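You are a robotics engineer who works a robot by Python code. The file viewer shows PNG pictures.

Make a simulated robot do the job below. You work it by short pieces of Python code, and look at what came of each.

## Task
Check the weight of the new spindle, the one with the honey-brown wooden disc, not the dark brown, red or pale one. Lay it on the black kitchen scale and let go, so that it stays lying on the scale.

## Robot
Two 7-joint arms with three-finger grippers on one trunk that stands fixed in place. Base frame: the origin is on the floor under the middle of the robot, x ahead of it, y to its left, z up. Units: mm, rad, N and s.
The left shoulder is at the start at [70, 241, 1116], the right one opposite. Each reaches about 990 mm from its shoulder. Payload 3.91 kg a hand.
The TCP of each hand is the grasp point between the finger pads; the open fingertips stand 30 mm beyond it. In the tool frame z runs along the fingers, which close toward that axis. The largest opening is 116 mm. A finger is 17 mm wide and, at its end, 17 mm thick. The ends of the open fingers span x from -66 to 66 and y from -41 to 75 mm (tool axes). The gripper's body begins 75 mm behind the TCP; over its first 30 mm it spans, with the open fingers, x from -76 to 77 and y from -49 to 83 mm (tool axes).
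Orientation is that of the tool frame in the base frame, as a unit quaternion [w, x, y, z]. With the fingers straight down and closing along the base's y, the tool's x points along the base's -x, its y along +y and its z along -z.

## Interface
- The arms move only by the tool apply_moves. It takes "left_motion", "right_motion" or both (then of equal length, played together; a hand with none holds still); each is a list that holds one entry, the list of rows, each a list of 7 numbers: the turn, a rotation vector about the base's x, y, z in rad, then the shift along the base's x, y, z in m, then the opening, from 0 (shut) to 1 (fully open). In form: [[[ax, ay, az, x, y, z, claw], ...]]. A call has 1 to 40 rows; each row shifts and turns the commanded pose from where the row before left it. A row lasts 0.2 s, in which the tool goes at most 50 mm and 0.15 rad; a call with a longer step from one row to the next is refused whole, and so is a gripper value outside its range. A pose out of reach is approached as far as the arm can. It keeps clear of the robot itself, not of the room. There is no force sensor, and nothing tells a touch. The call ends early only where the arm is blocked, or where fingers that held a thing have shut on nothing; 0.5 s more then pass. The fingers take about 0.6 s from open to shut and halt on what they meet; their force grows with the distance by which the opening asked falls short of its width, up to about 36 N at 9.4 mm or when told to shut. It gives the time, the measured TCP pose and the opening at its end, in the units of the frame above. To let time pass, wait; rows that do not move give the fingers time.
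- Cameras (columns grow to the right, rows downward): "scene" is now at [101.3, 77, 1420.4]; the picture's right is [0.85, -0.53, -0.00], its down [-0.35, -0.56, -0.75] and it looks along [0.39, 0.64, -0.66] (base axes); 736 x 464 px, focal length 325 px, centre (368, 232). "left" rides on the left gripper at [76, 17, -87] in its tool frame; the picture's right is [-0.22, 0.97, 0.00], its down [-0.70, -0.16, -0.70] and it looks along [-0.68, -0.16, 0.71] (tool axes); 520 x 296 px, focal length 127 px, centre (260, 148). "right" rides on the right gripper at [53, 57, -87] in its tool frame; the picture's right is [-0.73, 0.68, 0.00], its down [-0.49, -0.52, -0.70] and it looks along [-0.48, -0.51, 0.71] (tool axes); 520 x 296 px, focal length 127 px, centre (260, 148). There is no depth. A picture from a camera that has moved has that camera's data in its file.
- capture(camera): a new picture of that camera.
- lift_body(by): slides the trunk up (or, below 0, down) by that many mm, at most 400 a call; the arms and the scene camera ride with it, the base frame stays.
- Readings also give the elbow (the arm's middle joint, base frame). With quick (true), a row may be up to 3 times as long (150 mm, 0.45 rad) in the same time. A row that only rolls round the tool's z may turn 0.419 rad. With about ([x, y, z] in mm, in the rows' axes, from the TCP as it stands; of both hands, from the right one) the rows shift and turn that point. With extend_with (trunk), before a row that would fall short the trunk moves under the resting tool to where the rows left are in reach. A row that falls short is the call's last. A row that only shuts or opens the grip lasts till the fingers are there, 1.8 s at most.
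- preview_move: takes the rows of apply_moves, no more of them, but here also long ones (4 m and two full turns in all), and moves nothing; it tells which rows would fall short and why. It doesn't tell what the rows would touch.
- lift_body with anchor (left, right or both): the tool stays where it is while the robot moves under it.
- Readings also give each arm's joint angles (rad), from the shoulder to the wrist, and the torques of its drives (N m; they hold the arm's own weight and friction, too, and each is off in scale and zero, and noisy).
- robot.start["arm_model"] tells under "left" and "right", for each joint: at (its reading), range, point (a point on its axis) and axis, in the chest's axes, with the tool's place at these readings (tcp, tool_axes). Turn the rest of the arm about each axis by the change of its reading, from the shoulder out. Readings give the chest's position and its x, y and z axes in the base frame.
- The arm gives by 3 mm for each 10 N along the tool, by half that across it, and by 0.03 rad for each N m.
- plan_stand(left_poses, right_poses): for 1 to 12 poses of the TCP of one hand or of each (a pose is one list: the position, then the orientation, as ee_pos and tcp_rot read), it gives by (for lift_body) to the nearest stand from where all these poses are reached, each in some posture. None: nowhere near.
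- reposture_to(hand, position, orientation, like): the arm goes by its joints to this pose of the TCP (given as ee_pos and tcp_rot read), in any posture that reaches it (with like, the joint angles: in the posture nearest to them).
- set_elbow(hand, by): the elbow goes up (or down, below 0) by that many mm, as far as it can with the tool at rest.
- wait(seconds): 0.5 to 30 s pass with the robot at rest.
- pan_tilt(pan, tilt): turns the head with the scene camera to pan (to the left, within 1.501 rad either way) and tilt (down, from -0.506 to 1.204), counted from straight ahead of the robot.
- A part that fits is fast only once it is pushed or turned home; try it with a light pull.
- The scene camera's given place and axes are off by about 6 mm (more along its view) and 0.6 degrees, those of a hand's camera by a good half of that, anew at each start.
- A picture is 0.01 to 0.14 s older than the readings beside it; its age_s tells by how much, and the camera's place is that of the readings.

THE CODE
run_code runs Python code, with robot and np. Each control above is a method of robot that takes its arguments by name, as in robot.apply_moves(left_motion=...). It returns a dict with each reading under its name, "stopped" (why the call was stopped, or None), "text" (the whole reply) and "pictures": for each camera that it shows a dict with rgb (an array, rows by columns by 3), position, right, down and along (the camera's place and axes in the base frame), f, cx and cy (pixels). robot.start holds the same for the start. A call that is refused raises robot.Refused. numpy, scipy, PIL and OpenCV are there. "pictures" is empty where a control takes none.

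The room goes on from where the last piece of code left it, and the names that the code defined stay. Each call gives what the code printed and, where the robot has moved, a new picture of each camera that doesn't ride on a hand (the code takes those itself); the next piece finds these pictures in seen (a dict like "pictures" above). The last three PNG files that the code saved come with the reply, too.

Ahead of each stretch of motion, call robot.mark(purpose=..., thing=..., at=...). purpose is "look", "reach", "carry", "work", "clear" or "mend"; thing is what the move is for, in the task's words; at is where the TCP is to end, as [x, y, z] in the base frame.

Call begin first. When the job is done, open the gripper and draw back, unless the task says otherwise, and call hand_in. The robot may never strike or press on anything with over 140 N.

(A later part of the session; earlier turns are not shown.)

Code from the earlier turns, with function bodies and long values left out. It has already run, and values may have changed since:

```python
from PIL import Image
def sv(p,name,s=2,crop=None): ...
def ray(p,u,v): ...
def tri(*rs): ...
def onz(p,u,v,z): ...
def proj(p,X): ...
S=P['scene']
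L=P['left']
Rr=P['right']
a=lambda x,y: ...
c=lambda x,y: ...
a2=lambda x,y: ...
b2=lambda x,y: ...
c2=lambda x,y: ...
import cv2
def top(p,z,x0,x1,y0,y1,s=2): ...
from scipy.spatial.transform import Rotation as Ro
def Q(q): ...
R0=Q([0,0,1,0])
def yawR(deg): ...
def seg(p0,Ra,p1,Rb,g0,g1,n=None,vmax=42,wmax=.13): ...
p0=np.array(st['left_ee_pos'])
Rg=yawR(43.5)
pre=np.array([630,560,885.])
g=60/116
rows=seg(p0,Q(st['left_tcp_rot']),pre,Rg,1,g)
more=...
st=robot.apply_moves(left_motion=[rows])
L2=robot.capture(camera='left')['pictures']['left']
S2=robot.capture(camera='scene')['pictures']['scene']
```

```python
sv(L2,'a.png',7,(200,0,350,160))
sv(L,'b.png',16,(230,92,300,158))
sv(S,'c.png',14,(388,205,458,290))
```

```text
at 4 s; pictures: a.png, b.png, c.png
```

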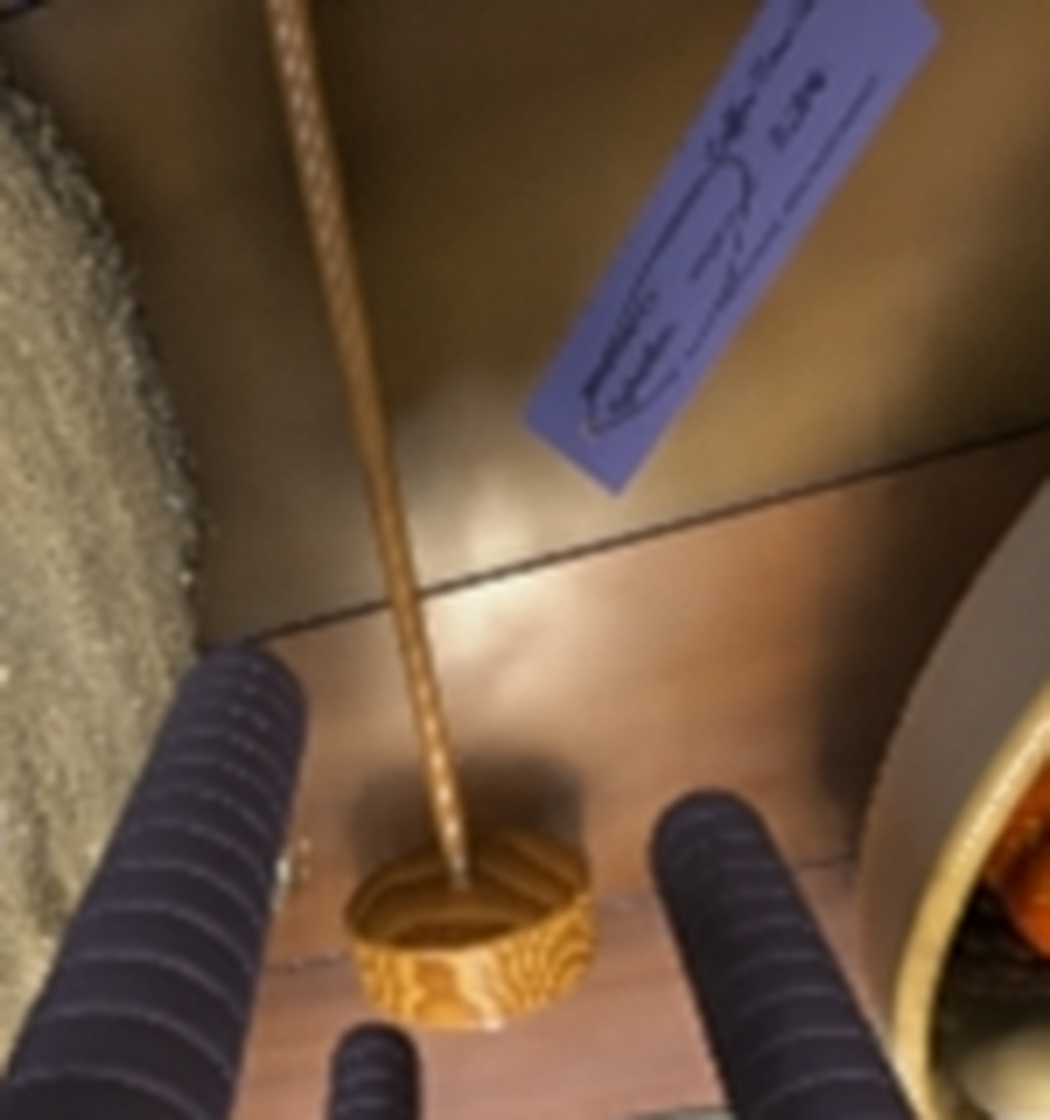

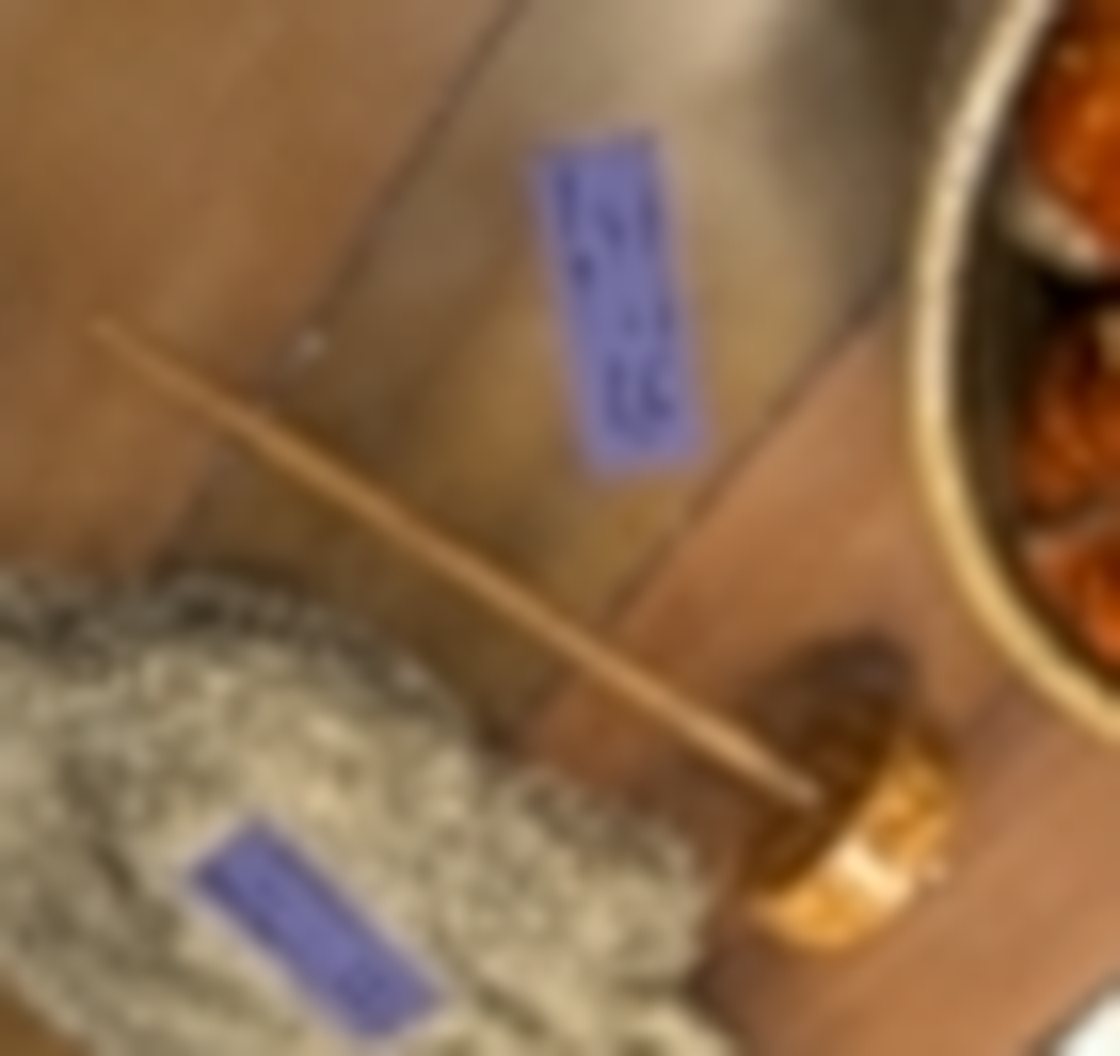

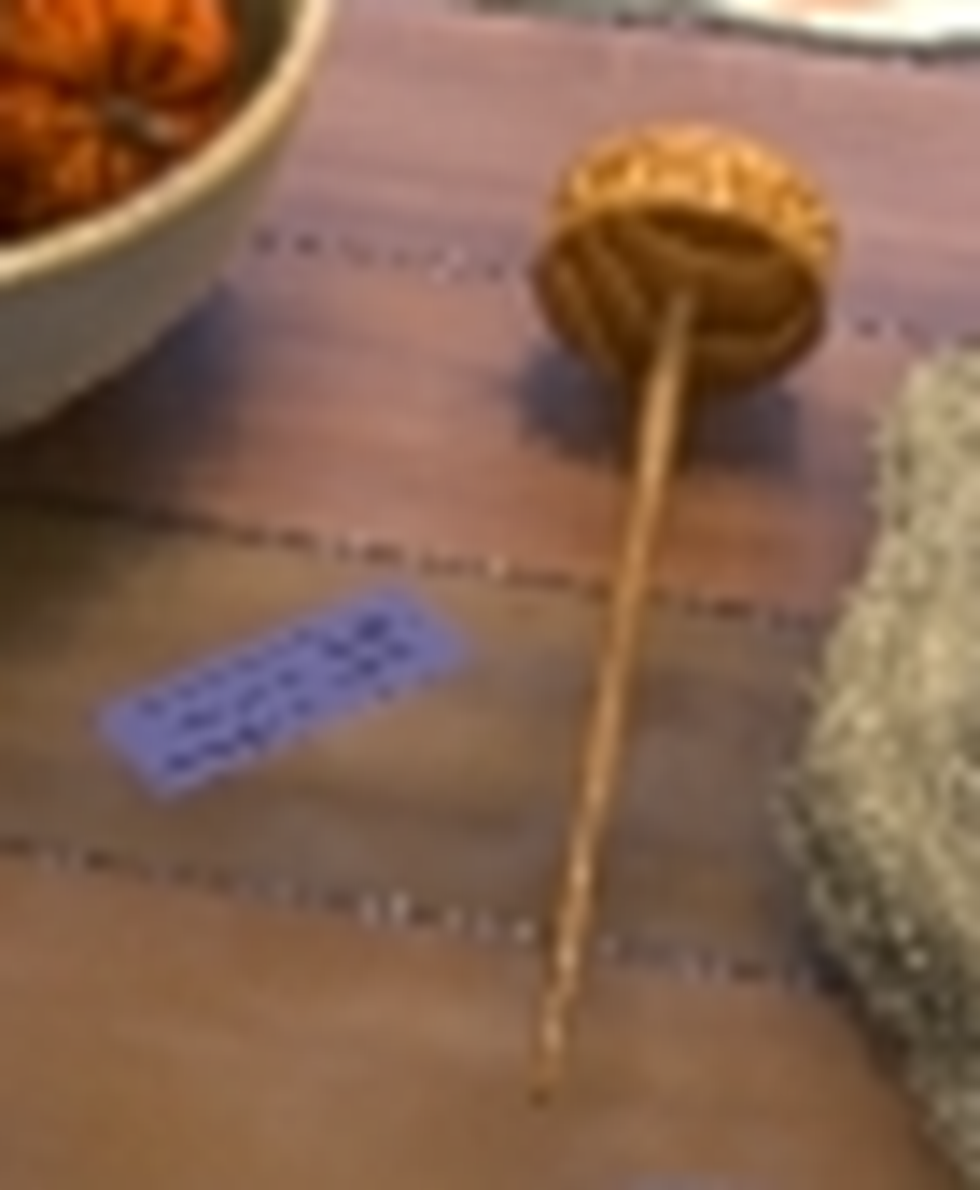

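```python
from scipy.optimize import least_squares
A_=lambda x,y:(200+x/7,y/7);B_=lambda x,y:(230+x/16,92+y/16);C_=lambda x,y:(388+x/14,205+y/14)
cams={'L2':(L2,'l'),'L':(L,'l'),'S':(S,'s'),'R':(Rr,'r')}
obs={'l1':{'L2':A_(521,420),'L':B_(592,484),'S':C_(476,655)},
'l2':{'L2':A_(619,497),'L':B_(712,462),'S':C_(402,578)},
'l3':{'L2':A_(944,30),'L':B_(655,124),'S':C_(92,722)},
'l4':{'L':B_(528,150),'S':C_(163,803)},
'joint':{'L2':A_(462,885),'L':B_(820,803),'S':C_(684,290)},
'tip':{'L':B_(92,322),'S':C_(541,1095)},
'y1':{'L2':(400/2.5,146/2.5),'L':B_(183,878),'S':(380+622/7,195+427/7)},
'y2':{'L2':(468/2.5,152/2.5),'L':B_(258,815),'S':(380+556/7,195+410/7)},
'y3':{'L2':(497/2.5,303/2.5),'L':B_(448,998),'S':(380+634/7,195+297/7)},
'y4':{'L2':(449/2.5,303/2.5),'L':B_(372,1048),'S':(380+699/7,195+311/7)},
'logo':{'L':(140+652/9,60+597/9),'S':(405+412/7,280+150/7)},
'tare':{'R':(300+228/6,67/6),'S':(405+606/7,280+674/7)}}
for k,o in obs.items():
    if 'L2' in o: print(k,tri(*[ray(cams[c][0],*o[c]) for c in ('L','L2')]))
def adj(p,e):
    M=np.array([p['right'],p['down'],p['along']]).T;M2=M@Ro.from_rotvec(e[:3]).as_matrix()
    q=dict(p);q['position']=p['position']+M@e[3:];q['right'],q['down'],q['along']=M2.T;return q
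def ba(obs,flat):
    ks=list(obs);ix={'l':0,'s':6,'r':12}
    x0=np.concatenate([np.zeros(18)]+[tri(*[ray(cams[c][0],*uv) for c,uv in obs[k].items()])[0] for k in ks])
    sig=np.array([.0035]*3+[2]*3+[.006]*3+[3.5,3.5,6]+[.0035]*3+[2]*3)
    def f(x):
        r=list(x[:18]/sig);cc={c:adj(p,x[ix[t]:ix[t]+6]) for c,(p,t) in cams.items()}
        X=dict(zip(ks,x[18:].reshape(-1,3)))
        for k in ks:
            for c,uv in obs[k].items(): r+=list((proj(cc[c],X[k])-uv)/.4)
        for gp in flat: r+=[(X[k][2]-X[gp[0]][2])/.7 for k in gp[1:]]
        return np.array(r)
    s=least_squares(f,x0,x_scale='jac');sd=np.sqrt(np.diag(np.linalg.inv(s.jac.T@s.jac)))
    print('cost',s.cost,s.x[:18].round(3))
    for i,k in enumerate(ks): print(k,s.x[18+3*i:21+3*i].round(1),sd[18+3*i:21+3*i].round(1))
    return dict(zip(ks,s.x[18:].reshape(-1,3))),{t:s.x[i:i+6] for t,i in ix.items()}
X,E=ba(obs,[['l1','l2','l3','l4'],['logo','tare']])
d=X['joint']-X['tip'];print(np.linalg.norm(d),np.degrees(np.arctan2(d[1],d[0])))
q=adj(L2,E['l']);zj=X['joint'][2]
print('disc',onz(q,*A_(345,912),zj),onz(q,*A_(593,875),zj))
for uv,z in [((288,0),X['tip'][2]+8),((403,600),zj-12)]: print(onz(q,*A_(*uv),z),onz(L2,*A_(*uv),z))
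Rt=Q(st['left_tcp_rot']);pt=np.array(st['left_ee_pos'])
for ang in (90,210,330):
    c_=pt+Rt.apply([38.4*np.cos(np.radians(ang)),38.4*np.sin(np.radians(ang)),21.5]);print(ang,(proj(L2,c_)-[200,0])*7,(proj(q,c_)-[200,0])*7, 8.5*126.7/((c_-L2['position'])@L2['along'])*7)
```

```text
l1 (array([581.9, 553.9, 772.6]), [np.float64(0.5), np.float64(0.5)])
l2 (array([583.5, 580.1, 769.3]), [np.float64(1.7), np.float64(1.7)])
l3 (array([507.2, 582. , 764.4]), [np.float64(0.4), np.float64(0.4)])
joint (array([664.1, 592.2, 797.9]), [np.float64(2.4), np.float64(2.4)])
y1 (array([632.6, 446.9, 824.3]), [np.float64(1.2), np.float64(1.2)])
y2 (array([623.5, 467.8, 817.7]), [np.float64(1.3), np.float64(1.3)])
y3 (array([685. , 496.6, 826. ]), [np.float64(0.3), np.float64(0.3)])
y4 (array([692.4, 475.9, 832.1]), [np.float64(0.1), np.float64(0.1)])
cost 12.48092931927672 [ 5.000e-03 -0.000e+00 -2.000e-03 -3.193e+00 -3.700e-02 -6.020e-01
 -4.000e-03  5.000e-03 -0.000e+00  2.610e+00  4.420e-01  8.830e-01
  2.000e-03 -0.000e+00 -1.000e-03 -7.900e-01 -1.386e+00 -1.018e+00]
l1 [583.5 551.6 760.9] [1.1 1.2 2.2]
l2 [584.  577.4 761.1] [1.1 1.2 2.3]
l3 [506.6 579.5 760.5] [1.1 1.2 2.2]
l4 [504.7 552.4 760.9] [1.4 1.5 2.3]
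joint [664.8 589.  794.1] [2.1 1.6 3.4]
tip [518.6 453.4 765. ] [1.7 1.6 3. ]
y1 [639.1 438.6 812.2] [1.5 1.4 2.3]
y2 [629.  461.7 806.4] [1.5 1.3 2.4]
y3 [699.6 490.3 808.8] [2.2 1.3 2.8]
y4 [709.4 467.2 814.3] [2.2 1.4 2.6]
logo [548.5 354.6 778.9] [1.7 1.6 2.9]
tare [466.9 194.  778.8] [1.8 1.8 3. ]
201.5362055871576 42.849240154058
disc [686.1 567.6 794.1] [645.9 613.7 794.1]
[557.5 490.2 773. ] [556.9 494.1 773. ]
[618.7 545.2 782.1] [618.1 548.9 782.1]
90 [680.35780709 858.83182496] [701.88753097 865.21210888] 60.304726689833
210 [ 352.24986965 1077.83031546] [ 370.49716482 1082.2387216 ] 48.09502155171103
330 [205.82237108 726.26117326] [233.39353828 732.79167554] 67.68831181768371
at 4 s; pictures: none, as the robot has not moved
```

```python
sv(L2,'a.png',12,(218,85,318,165))
tips={90:A_(708,848),210:A_(374,1067),330:A_(242,708)}
known=[('L2',pt+Rt.apply([38.4*np.cos(np.radians(a_)),38.4*np.sin(np.radians(a_)),21.5]),uv) for a_,uv in tips.items()]
def ba(obs,flat,known=[],kw=.7):
    ks=list(obs);ix={'l':0,'s':6,'r':12}
    x0=np.concatenate([np.zeros(18)]+[tri(*[ray(cams[c][0],*uv) for c,uv in obs[k].items()])[0] for k in ks]+[np.zeros(6*len(cams))])
    sig=np.array([.0035]*3+[2]*3+[.006]*3+[3.5,3.5,6]+[.0035]*3+[2]*3);n=18+3*len(ks)
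    sg2=np.tile([.0015]*3+[.7]*3,len(cams))
    def cs(x): return {c:adj(p,x[ix[t]:ix[t]+6]+x[n+6*i:n+6*i+6]) for i,(c,(p,t)) in enumerate(cams.items())}
    def f(x):
        r=list(x[:18]/sig)+list(x[n:]/sg2);cc=cs(x)
        X=dict(zip(ks,x[18:n].reshape(-1,3)))
        for k in ks:
            for c,uv in obs[k].items(): r+=list((proj(cc[c],X[k])-uv)/.4)
        for gp in flat: r+=[(X[k][2]-X[gp[0]][2])/.7 for k in gp[1:]]
        for c,Y,uv in known: r+=list((proj(cc[c],Y)-uv)/kw)
        return np.array(r)
    s=least_squares(f,x0,x_scale='jac');sd=np.sqrt(np.diag(np.linalg.inv(s.jac.T@s.jac)))
    print('cost',s.cost,s.x[:18].round(3))
    for i,k in enumerate(ks): print(k,s.x[18+3*i:21+3*i].round(1),sd[18+3*i:21+3*i].round(1))
    return dict(zip(ks,s.x[18:n].reshape(-1,3))),{t:s.x[i:i+6] for t,i in ix.items()},cs(s.x)
np.set_printoptions(suppress=True)
X,E,CC=ba(obs,[['l1','l2','l3','l4'],['logo','tare']],known)
d=X['joint']-X['tip'];print(np.linalg.norm(d),np.degrees(np.arctan2(d[1],d[0])))
```

```text
cost 12.922018780498082 [ 0.003  0.002 -0.002 -3.542  1.695 -0.445 -0.002  0.006  0.     2.463
  0.021 -0.63   0.001  0.    -0.    -0.19  -0.694 -0.634]
l1 [585.9 552.2 762. ] [0.8 0.8 1.7]
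l2 [586.4 578.  762.1] [0.8 0.9 1.8]
l3 [508.7 580.1 761.6] [0.8 0.9 1.7]
l4 [506.7 552.9 762. ] [1.3 1.3 1.8]
joint [667.5 589.8 795.1] [2.  1.4 3.1]
tip [520.6 453.7 765.9] [1.6 1.3 2.7]
y1 [641.7 438.8 813.1] [1.1 0.9 1.9]
y2 [631.5 462.  807.3] [1.1 0.8 2. ]
y3 [702.5 490.7 809.7] [2.  0.8 2.4]
y4 [712.4 467.5 815.2] [1.9 0.8 2.2]
logo [550.6 354.8 779.7] [1.6 1.3 2.6]
tare [468.1 193.8 779.6] [1.8 1.6 2.6]
202.2691888032539 42.81956382338916
at 4 s; pictures: a.png
```

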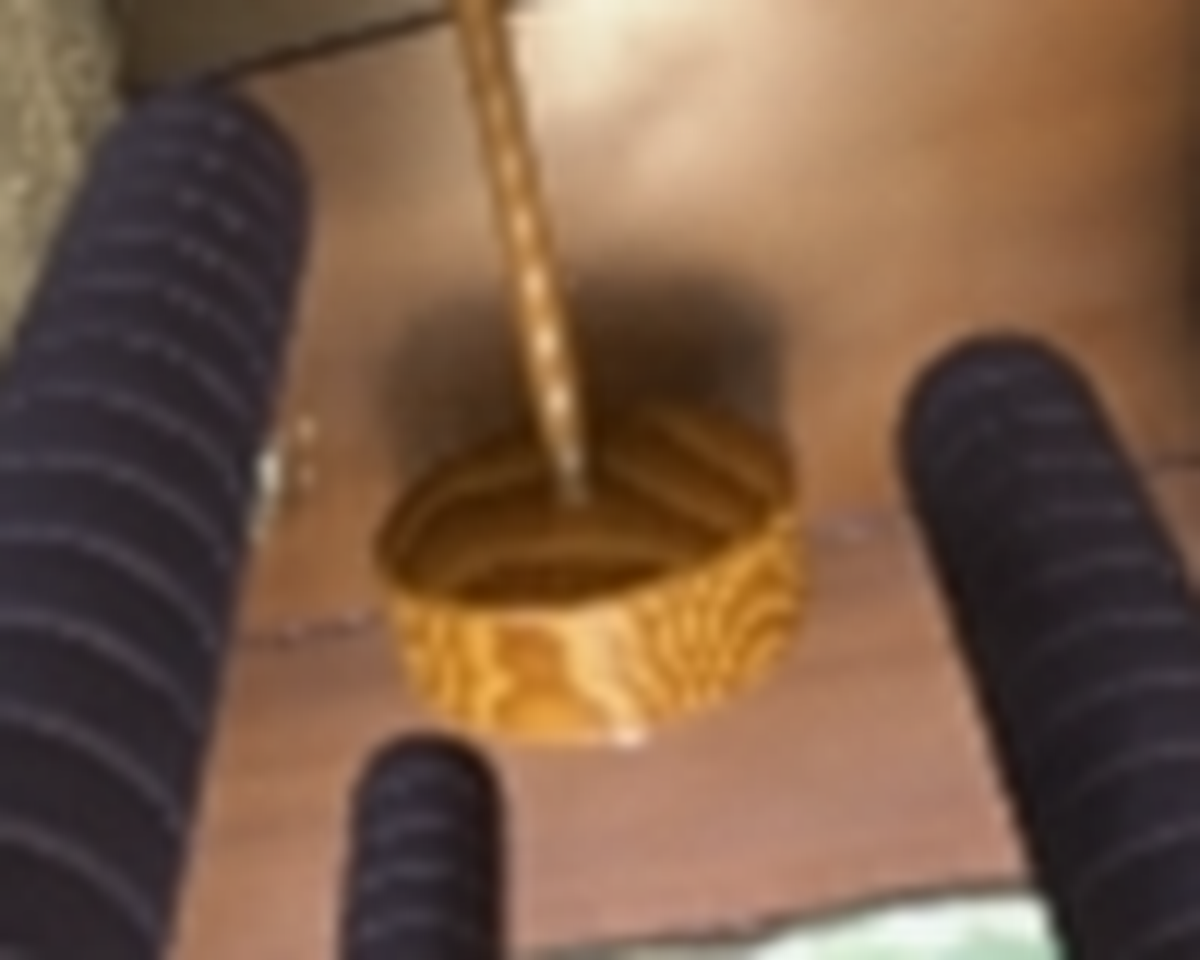

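```python
Rg=yawR(42.8);G=np.array([635.7,555.0,801.]);g1=44/116
robot.mark(purpose='reach',thing='the new spindle with the honey-brown disc',at=G.tolist())
rows=seg(st['left_ee_pos'],Q(st['left_tcp_rot']),G,Rg,g1,g1,n=6)
st=robot.apply_moves(left_motion=[rows]);print(st['text'][:330],st['stopped'])
L3=robot.capture(camera='left')['pictures']['left'];sv(L3,'a.png',2.5);sv(L3,'b.png',6,(190,30,350,220))
st3=st
```

```text
time: 5.2
left_ee_pos: [634.3, 556.2, 800.0]
left_tcp_rot: [-0.002, -0.366, 0.93, -0.002]
left_width: 43.4
left_joint angles: [2.026, 0.182, -0.606, 1.278, 0.894, -1.049, 0.176]
left_joint torques: [26.09, -5.08, -3.73, -9.1, -0.07, -0.05, -0.14]
left_elbow: [406.2, 324.1, 1249.3]
right_ee_pos: [433.7, 29.8, 1018.7]
right_tcp_ro None
at 5 s; pictures: scene, a.png, b.png
```

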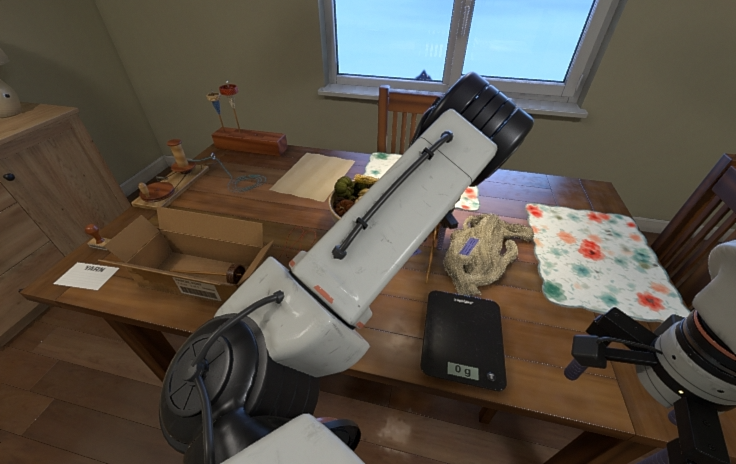

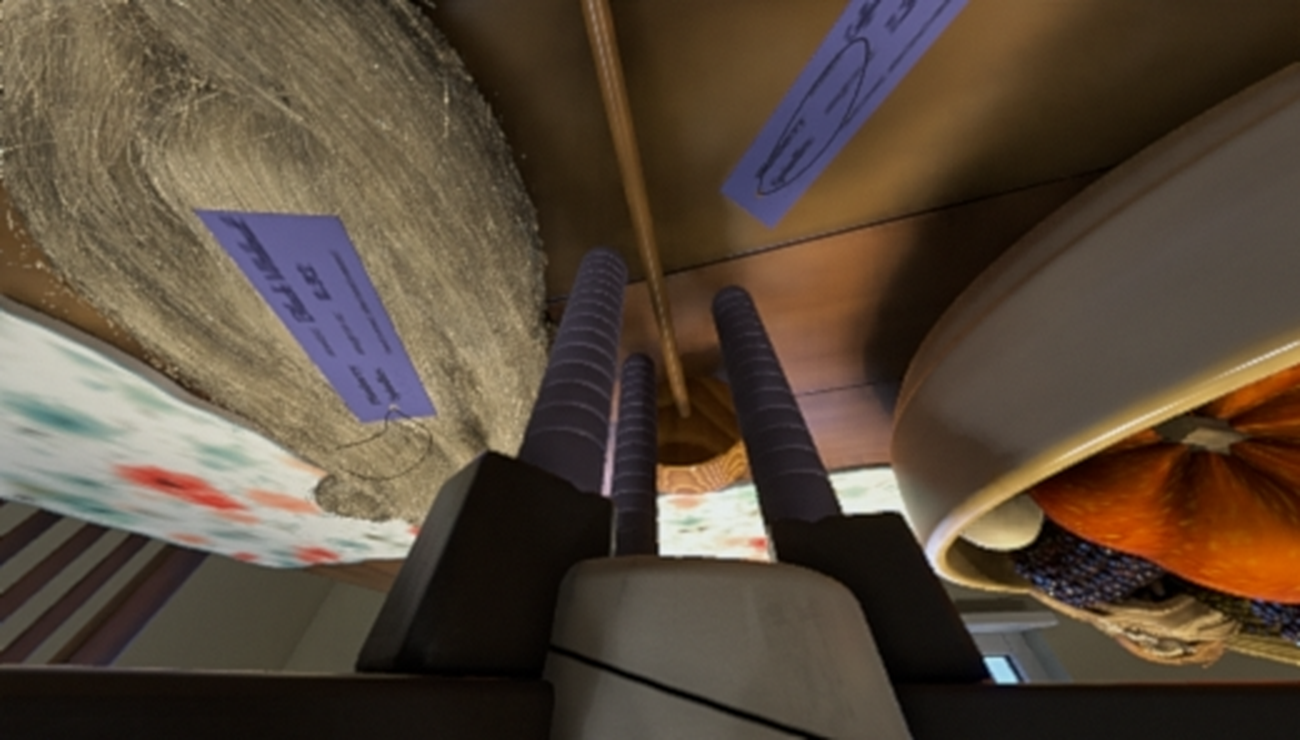

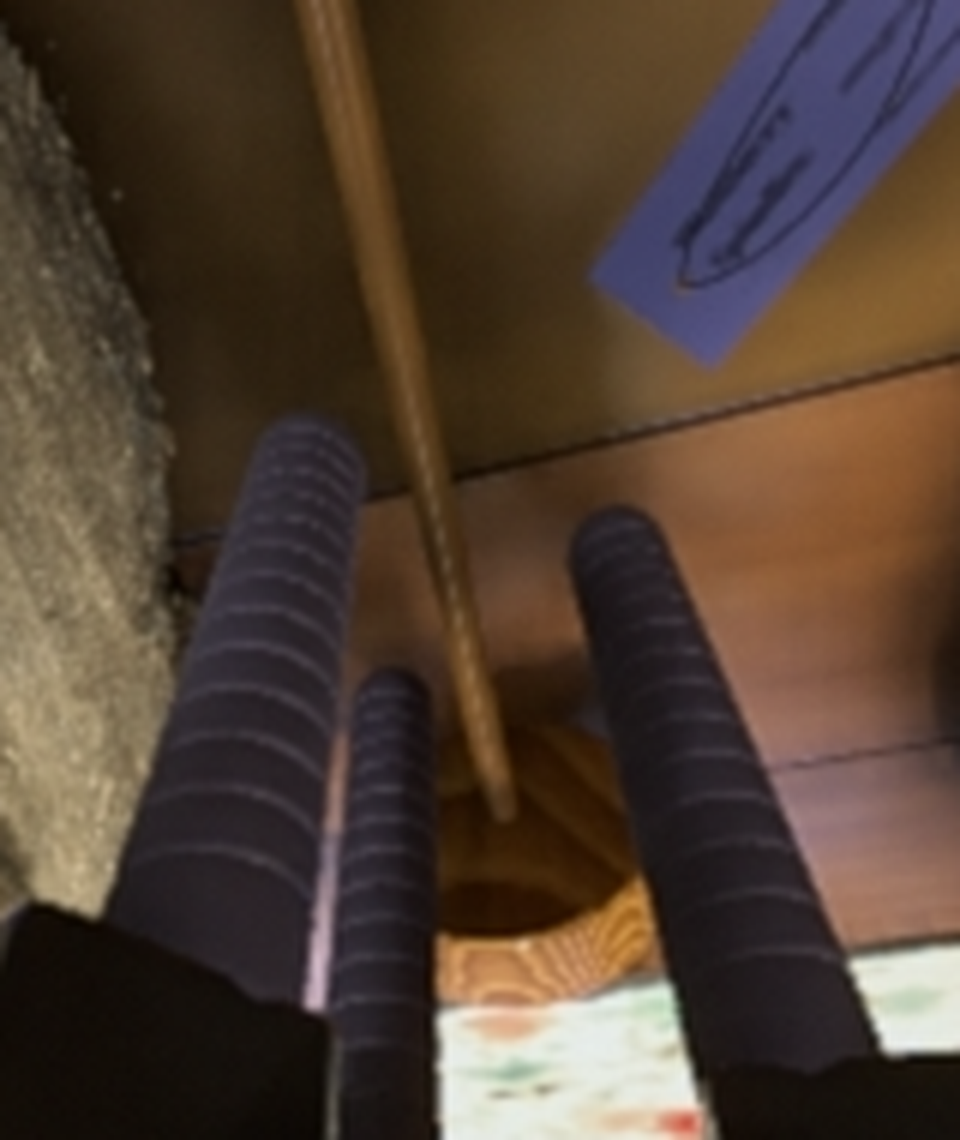

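```python
D_=lambda x,y:(190+x/6,30+y/6)
cams['L3']=(L3,'l')
obs['l1']['L3']=D_(587,278);obs['l2']['L3']=D_(713,370);obs['joint']['L3']=D_(503,815)
obs['y1']['L3']=(193/2.5,209/2.5);obs['y2']['L3']=(339/2.5,215/2.5);obs['y3']['L3']=(437/2.5,415/2.5);obs['y4']['L3']=(359/2.5,423/2.5)
X,E,CC=ba(obs,[['l1','l2','l3','l4'],['logo','tare']],known)
for k in('joint','tip'): print(k,Q(st['left_tcp_rot']).inv().apply(X[k]-st['left_ee_pos']).round(1))
robot.mark(purpose='reach',thing='the new spindle with the honey-brown disc',at=G.tolist())
st=robot.apply_moves(left_motion=[[[0,0,0,0,0,0,w/116] for w in (28,18,9)]]);print(st['text'][:330],st['stopped'])
L4=robot.capture(camera='left')['pictures']['left'];sv(L4,'b.png',6,(190,30,350,220));st4=st
```

```text
cost 16.740808152839236 [ 0.002  0.002 -0.002 -3.648  1.2   -0.82  -0.002  0.006  0.     2.312
 -0.228 -0.644  0.001 -0.    -0.001 -0.317 -0.648 -0.507]
l1 [586.5 552.5 761.1] [0.7 0.7 1.6]
l2 [586.9 578.5 761.3] [0.7 0.8 1.7]
l3 [508.8 580.3 760.8] [0.8 0.9 1.6]
l4 [506.9 553.1 761.1] [1.2 1.2 1.7]
joint [669.1 591.  792. ] [1.6 1.2 2.1]
tip [520.8 453.8 765.1] [1.6 1.3 2.6]
y1 [641.5 438.9 813.3] [1.  0.8 1.5]
y2 [632.1 461.9 806.1] [1.  0.8 1.6]
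y3 [703.9 490.9 807.9] [1.6 0.7 1.7]
y4 [712.8 467.6 814.8] [1.5 0.8 1.6]
logo [550.8 354.8 779. ] [1.6 1.2 2.5]
tare [468.2 193.7 779. ] [1.8 1.6 2.6]
joint [-49.3   1.8   7.7]
tip [152.6   2.5  35.6]
time: 6.5
left_ee_pos: [636.5, 556.9, 800.0]
left_tcp_rot: [-0.002, -0.364, 0.931, 0.001]
left_width: 12.3
left_joint angles: [2.025, 0.182, -0.606, 1.271, 0.892, -1.051, 0.178]
left_joint torques: [26.17, -5.41, -3.57, -8.42, 0.0, 0.06, -0.16]
left_elbow: [403.4, 324.8, 1249.6]
right_ee_pos: [433.7, 29.9, 1018.7]
right_tcp_rot: None
at 7 s; pictures: scene, b.png
```

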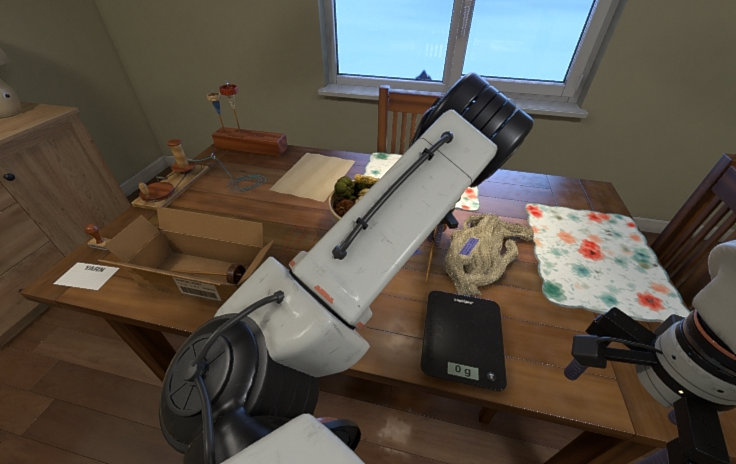

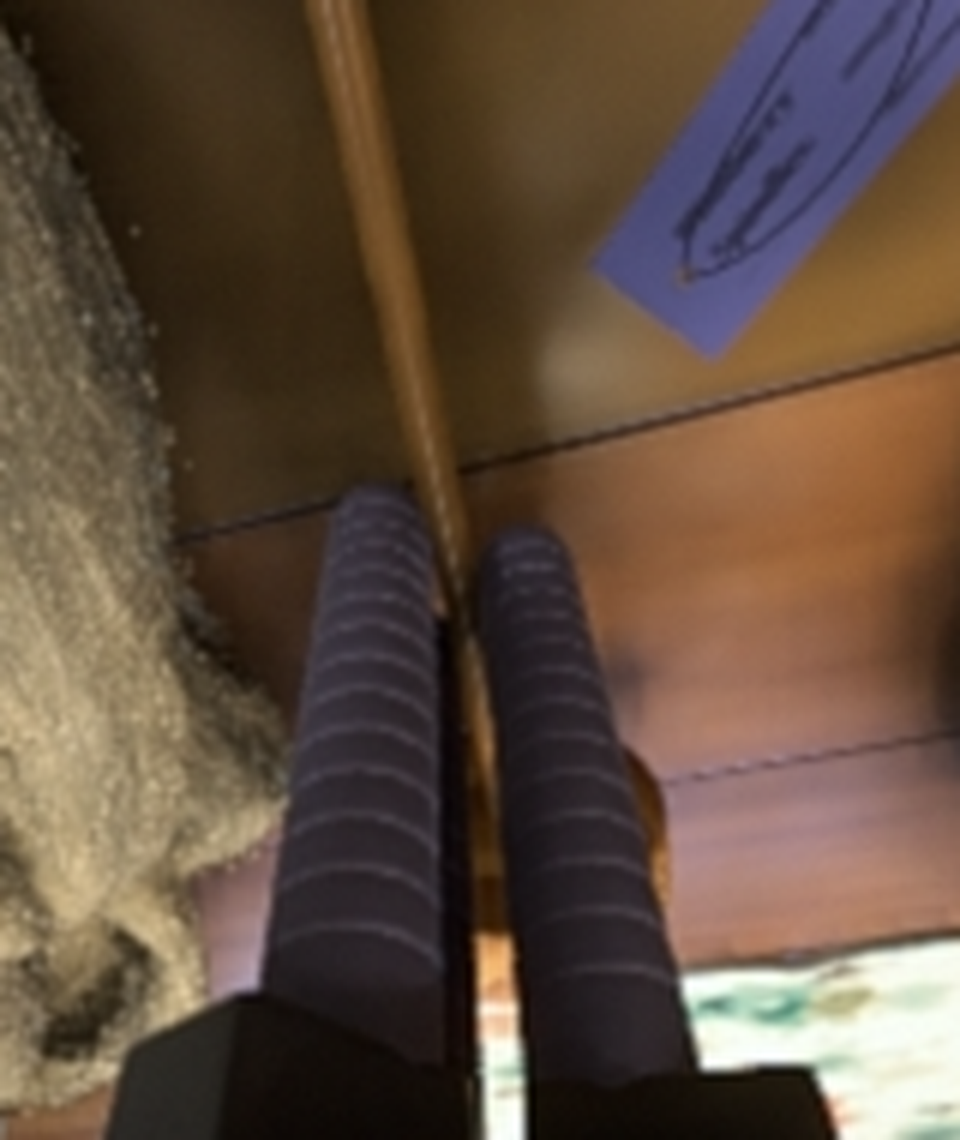

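```python
zs=779
cor={n:onz(CC['S'],405+x/7,280+y/7,zs) for n,(x,y) in dict(FL=(168,62),FR=(668,150),NR=(718,790),NL=(108,650)).items()};print(cor)
U=(cor['FL']-cor['NL']+cor['FR']-cor['NR']);U/=np.linalg.norm(U);V=np.array([U[1],-U[0],0])
yaw=np.degrees(np.arctan2(U[1],U[0]))-29;Rp=yawR(yaw)
tipT=cor['NL']+8*U+17*V
T=tipT-Rp.apply([153.5,3.5,0]);T[2]=800+18+25
print(yaw,T)
def curve(ctrl,Ra,Rb,g0,g1,n):
    t=np.linspace(0,1,400)[:,None];c=np.array(ctrl,float)
    B=(1-t)**3*c[0]+3*t*(1-t)**2*c[1]+3*t*t*(1-t)*c[2]+t**3*c[3]
    al=np.r_[0,np.cumsum(np.linalg.norm(np.diff(B,axis=0),axis=1))];k=np.linspace(0,1,n+1);s=(3*k**2-2*k**3)*al[-1]
    pts=np.stack([np.interp(s,al,B[:,i]) for i in range(3)],1);tt=np.interp(s,al,t[:,0]);w=3*tt**2-2*tt**3
    rv=(Rb*Ra.inv()).as_rotvec()
    return [[*map(float,rv*(w[i+1]-w[i])),*map(float,(pts[i+1]-pts[i])/1000),float(g0+(g1-g0)*k[i+1])] for i in range(n)]
p0=np.array(st['left_ee_pos']);gc=9/116
rows=curve([p0,p0+[0,0,155],T+[0,0,85],T],Rg,Rp,gc,gc,16)
pv=robot.preview_move(left_motion=[rows])['text'];print(pv)
if 'every row' in pv:
    robot.mark(purpose='carry',thing='the new spindle with the honey-brown disc',at=T.tolist())
    st=robot.apply_moves(left_motion=[rows]);print(st['text'][:330],st['stopped']);st5=st
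    L5=robot.capture(camera='left')['pictures']['left'];sv(L5,'a.png',2.5);sv(L5,'b.png',6,(190,30,350,220))
    S5=robot.capture(camera='scene')['pictures']['scene'];R5=robot.capture(camera='right')['pictures']['right'];sv(R5,'c.png',6,(300,0,520,110))
```

```text
{'FL': array([504.8, 428.6, 779. ]), 'FR': array([625.7, 308.3, 779. ]), 'NR': array([469.4, 155.3, 779. ]), 'NL': array([352.6, 274. , 779. ])}
15.91630228066537 [518.84348901 306.33914312 843.        ]
every row is in reach
time: 10.3
left_ee_pos: [517.5, 306.0, 842.7]
left_tcp_rot: [0.0, -0.138, 0.99, 0.001]
left_width: 12.3
left_joint angles: [2.477, -0.206, -0.286, 2.049, 0.819, -0.665, -0.225]
left_joint torques: [20.27, 0.69, -2.76, -6.64, -0.06, 0.01, -0.12]
left_elbow: [317.9, 174.8, 1384.8]
right_ee_pos: [435.2, 30.1, 1018.9]
right_tcp_rot: None
at 10 s; pictures: scene, a.png, b.png, c.png
```

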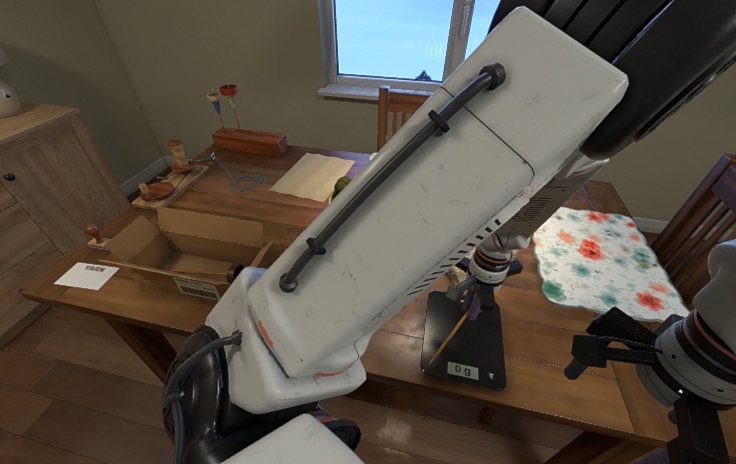

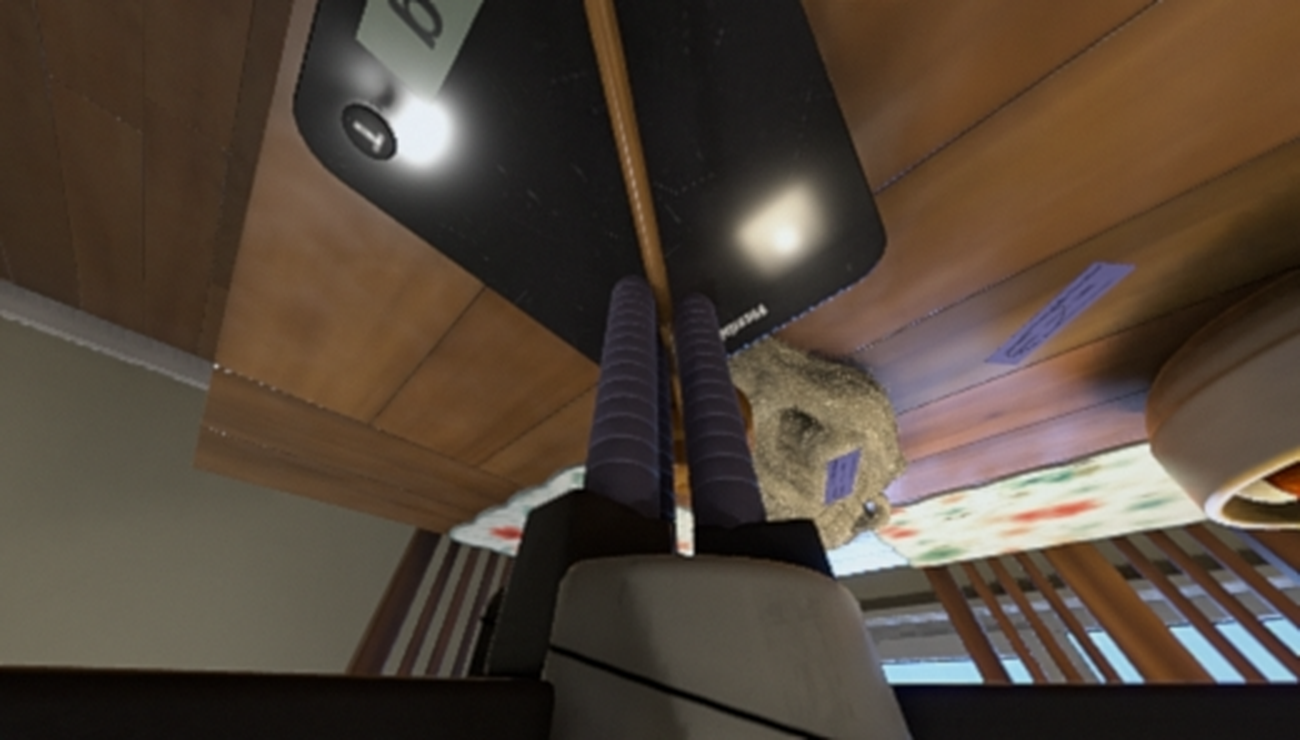

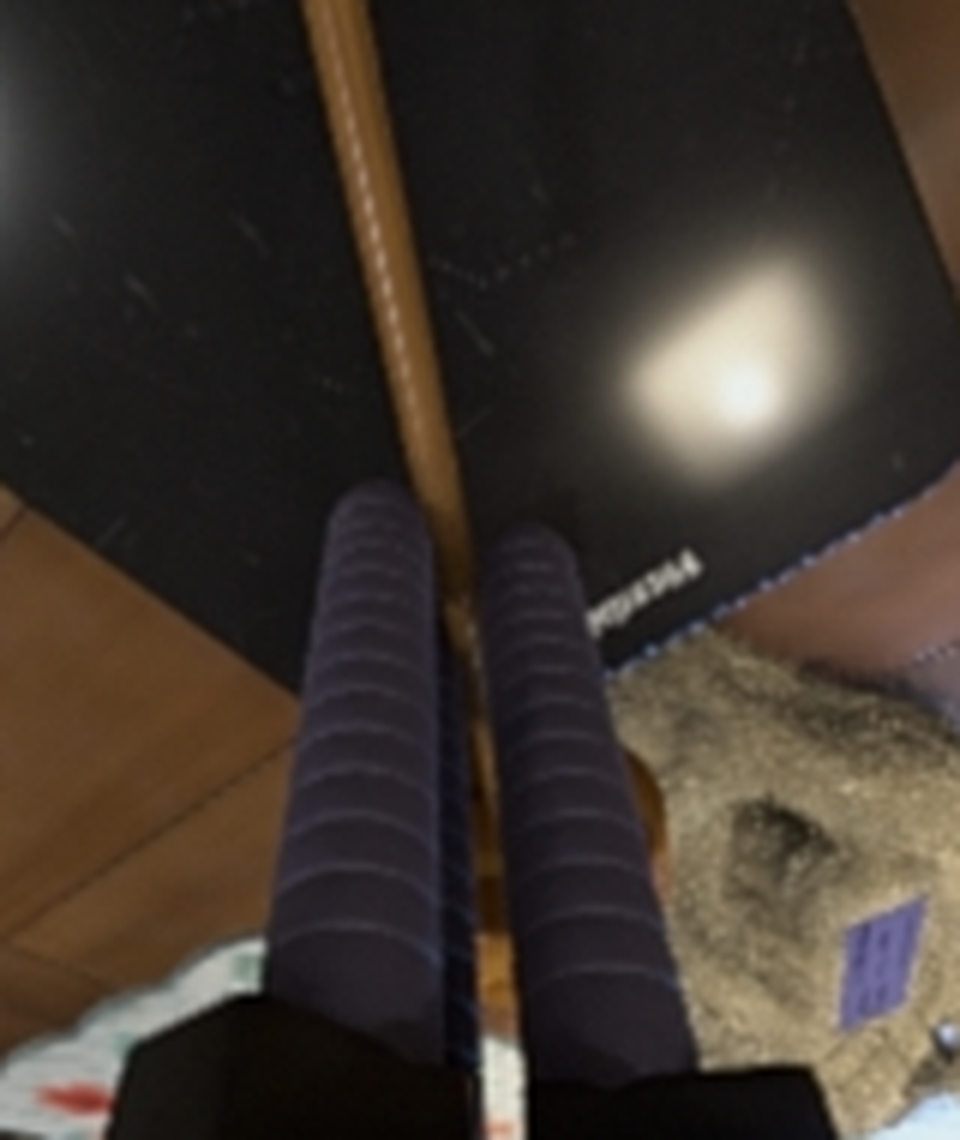

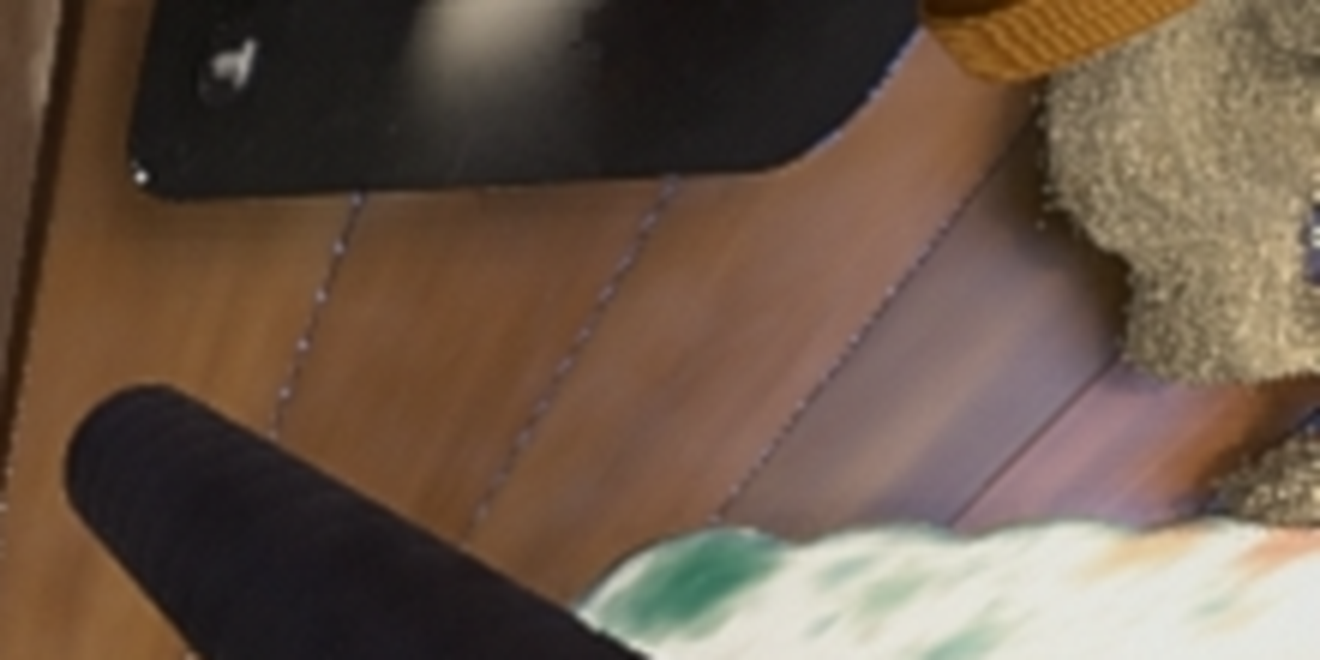

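```python
cams['L5']=(L5,'l')
obs['tare']['L5']=(369/2.5,132/2.5)
obs['d1']={'L5':(355/2.5,37/2.5),'S':(405+521/7,280+702/7)}
obs['d2']={'L5':(429/2.5,105/2.5),'S':(405+517/7,280+614/7)}
obs['l1']['L5']=(985/2.5,362/2.5);obs['l2']['L5']=(1018/2.5,365/2.5);obs['l3']['L5']=(1137/2.5,265/2.5);obs['l4']['L5']=(1096/2.5,262/2.5)
X,E,CC=ba(obs,[['l1','l2','l3','l4'],['logo','d1','d2']],known)
zs=X['d1'][2]
S5a=adj(S5,E['s']);Rt=Q(st['left_tcp_rot']);pt=np.array(st['left_ee_pos'])
tipW=pt+Rt.apply([154,3.5,35.6]);dW=pt+Rt.apply([-54,3.5,39]);print(tipW,dW,(proj(S5a,tipW)-[405,280])*8)
sv(S5,'a.png',8,(405,280,525,400))
ims=[]
for q in (CC['S'],CC['L5']):
    im=top(q,zs,330,650,130,450,2)
    for w in (tipW,dW): cv2.circle(im,(int((w[0]-330)*2),int((450-w[1])*2)),5,(255,0,0),-1)
    ims.append(im)
Image.fromarray(np.hstack(ims)).save('b.png')
```

```text
cost 21.158708938343334 [ 0.001  0.003 -0.002 -3.58   1.2   -0.879 -0.002  0.006  0.     2.406
 -0.035 -1.794  0.001 -0.    -0.001 -0.655 -0.922 -0.596]
l1 [586.5 552.7 760.8] [0.7 0.7 1.4]
l2 [586.9 578.7 761. ] [0.7 0.7 1.5]
l3 [508.8 580.3 760.3] [0.7 0.7 1.4]
l4 [507.9 553.5 760.9] [0.8 1.1 1.4]
joint [669.1 591.1 792.1] [1.5 1.2 2.1]
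tip [520.9 453.7 764.9] [1.6 1.2 2.5]
y1 [641.6 438.8 813.2] [0.9 0.8 1.5]
y2 [632.2 461.9 805.9] [0.9 0.7 1.6]
y3 [704.1 491.  807.8] [1.6 0.7 1.7]
y4 [713.1 467.6 814.7] [1.5 0.7 1.6]
logo [550.  354.3 780.7] [1.4 1.1 2.1]
tare [466.5 192.4 782.4] [1.1 1.3 2.1]
d1 [441.2 200.4 780.3] [1.  1.3 2.1]
d2 [457.4 217.9 781.2] [1.  1.2 2.1]
[368.40357896 267.32215094 807.06446682] [568.47355639 324.21144328 803.72193075] [200.85370834 675.81254393]
at 10 s; pictures: a.png, b.png
```

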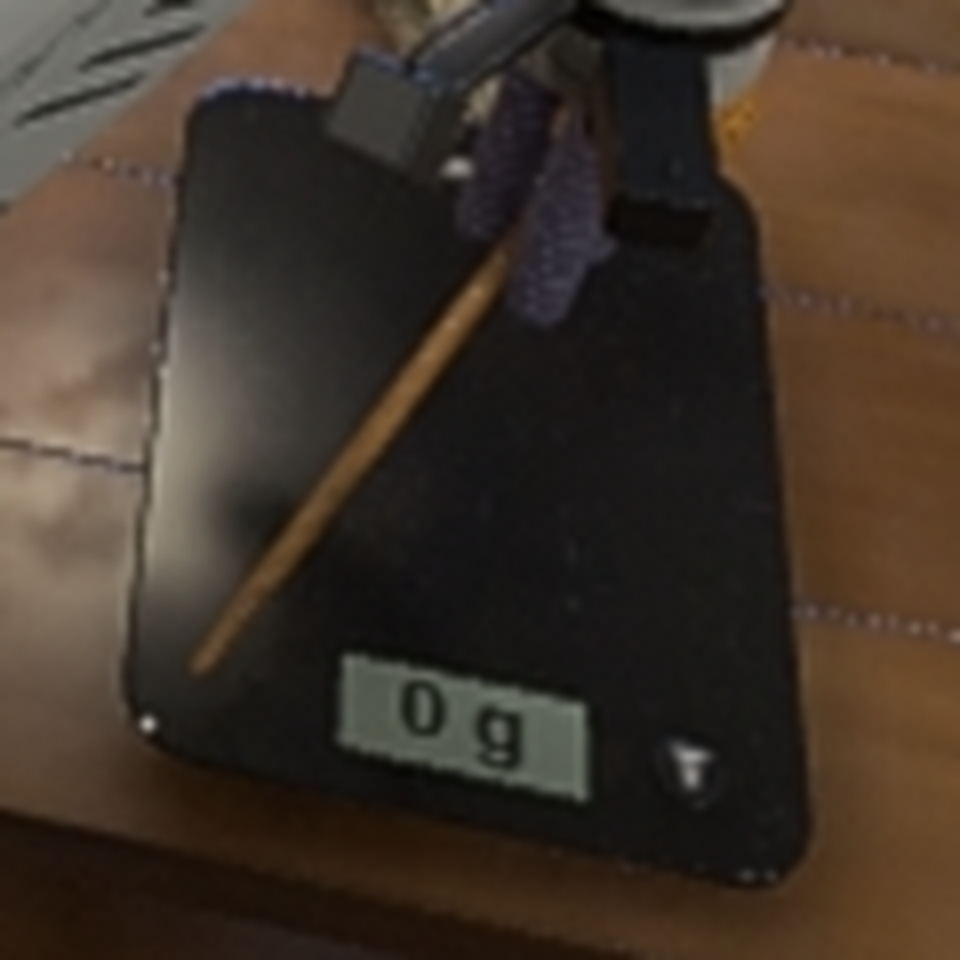

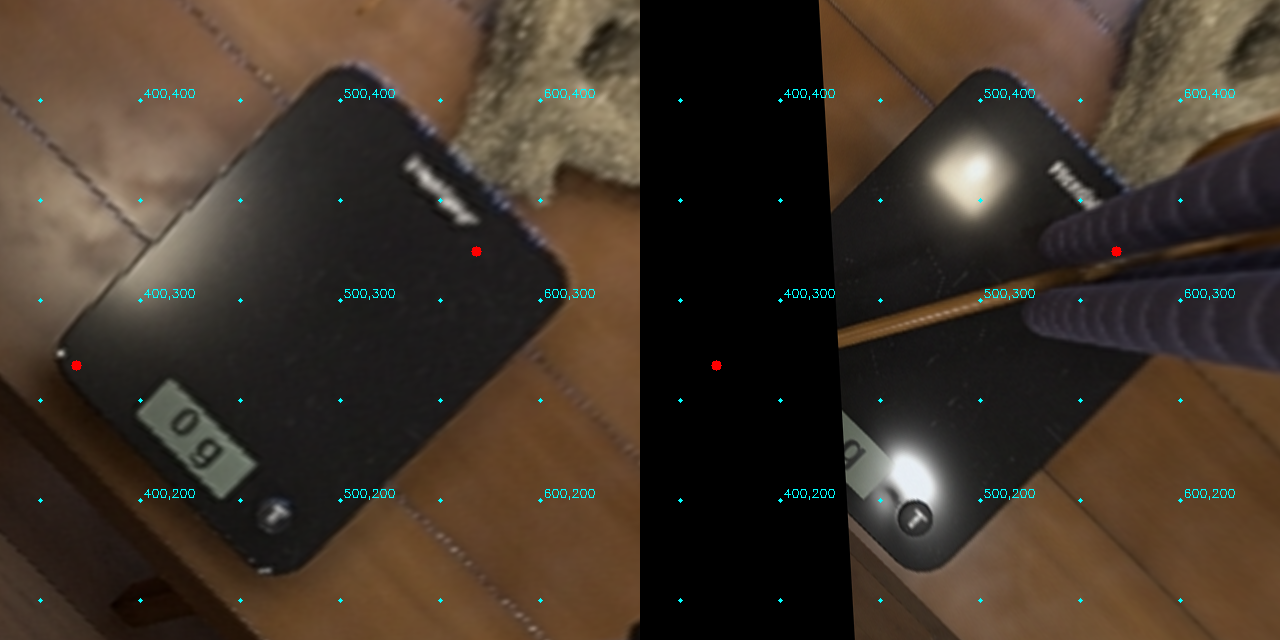

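```python
T2=np.array([pt[0],pt[1],820.])
robot.mark(purpose='carry',thing='the new spindle onto the black kitchen scale',at=T2.tolist())
st=robot.apply_moves(left_motion=[seg(pt,Rp,T2,Rp,gc,gc,n=5)]);print(st['text'][:330],st['stopped'])
def look():
    global Ln,Sn,Rn
    Ln=robot.capture(camera='left')['pictures']['left'];Sn=robot.capture(camera='scene')['pictures']['scene'];Rn=robot.capture(camera='right')['pictures']['right']
    sv(Sn,'a.png',7,(400,270,530,400));sv(Ln,'b.png',4,(100,0,380,220));sv(Rn,'c.png',5,(300,0,520,110))
look()
```

```text
time: 11.6
left_ee_pos: [517.2, 304.7, 821.4]
left_tcp_rot: [0.0, -0.138, 0.99, 0.001]
left_width: 12.3
left_joint angles: [2.429, -0.185, -0.271, 2.04, 0.817, -0.607, -0.251]
left_joint torques: [21.72, 0.44, -2.25, -5.84, -0.08, 0.15, -0.22]
left_elbow: [332.6, 182.2, 1372.9]
right_ee_pos: [435.3, 30.2, 1018.8]
right_tcp_rot:  None
at 12 s; pictures: scene, a.png, b.png, c.png
```

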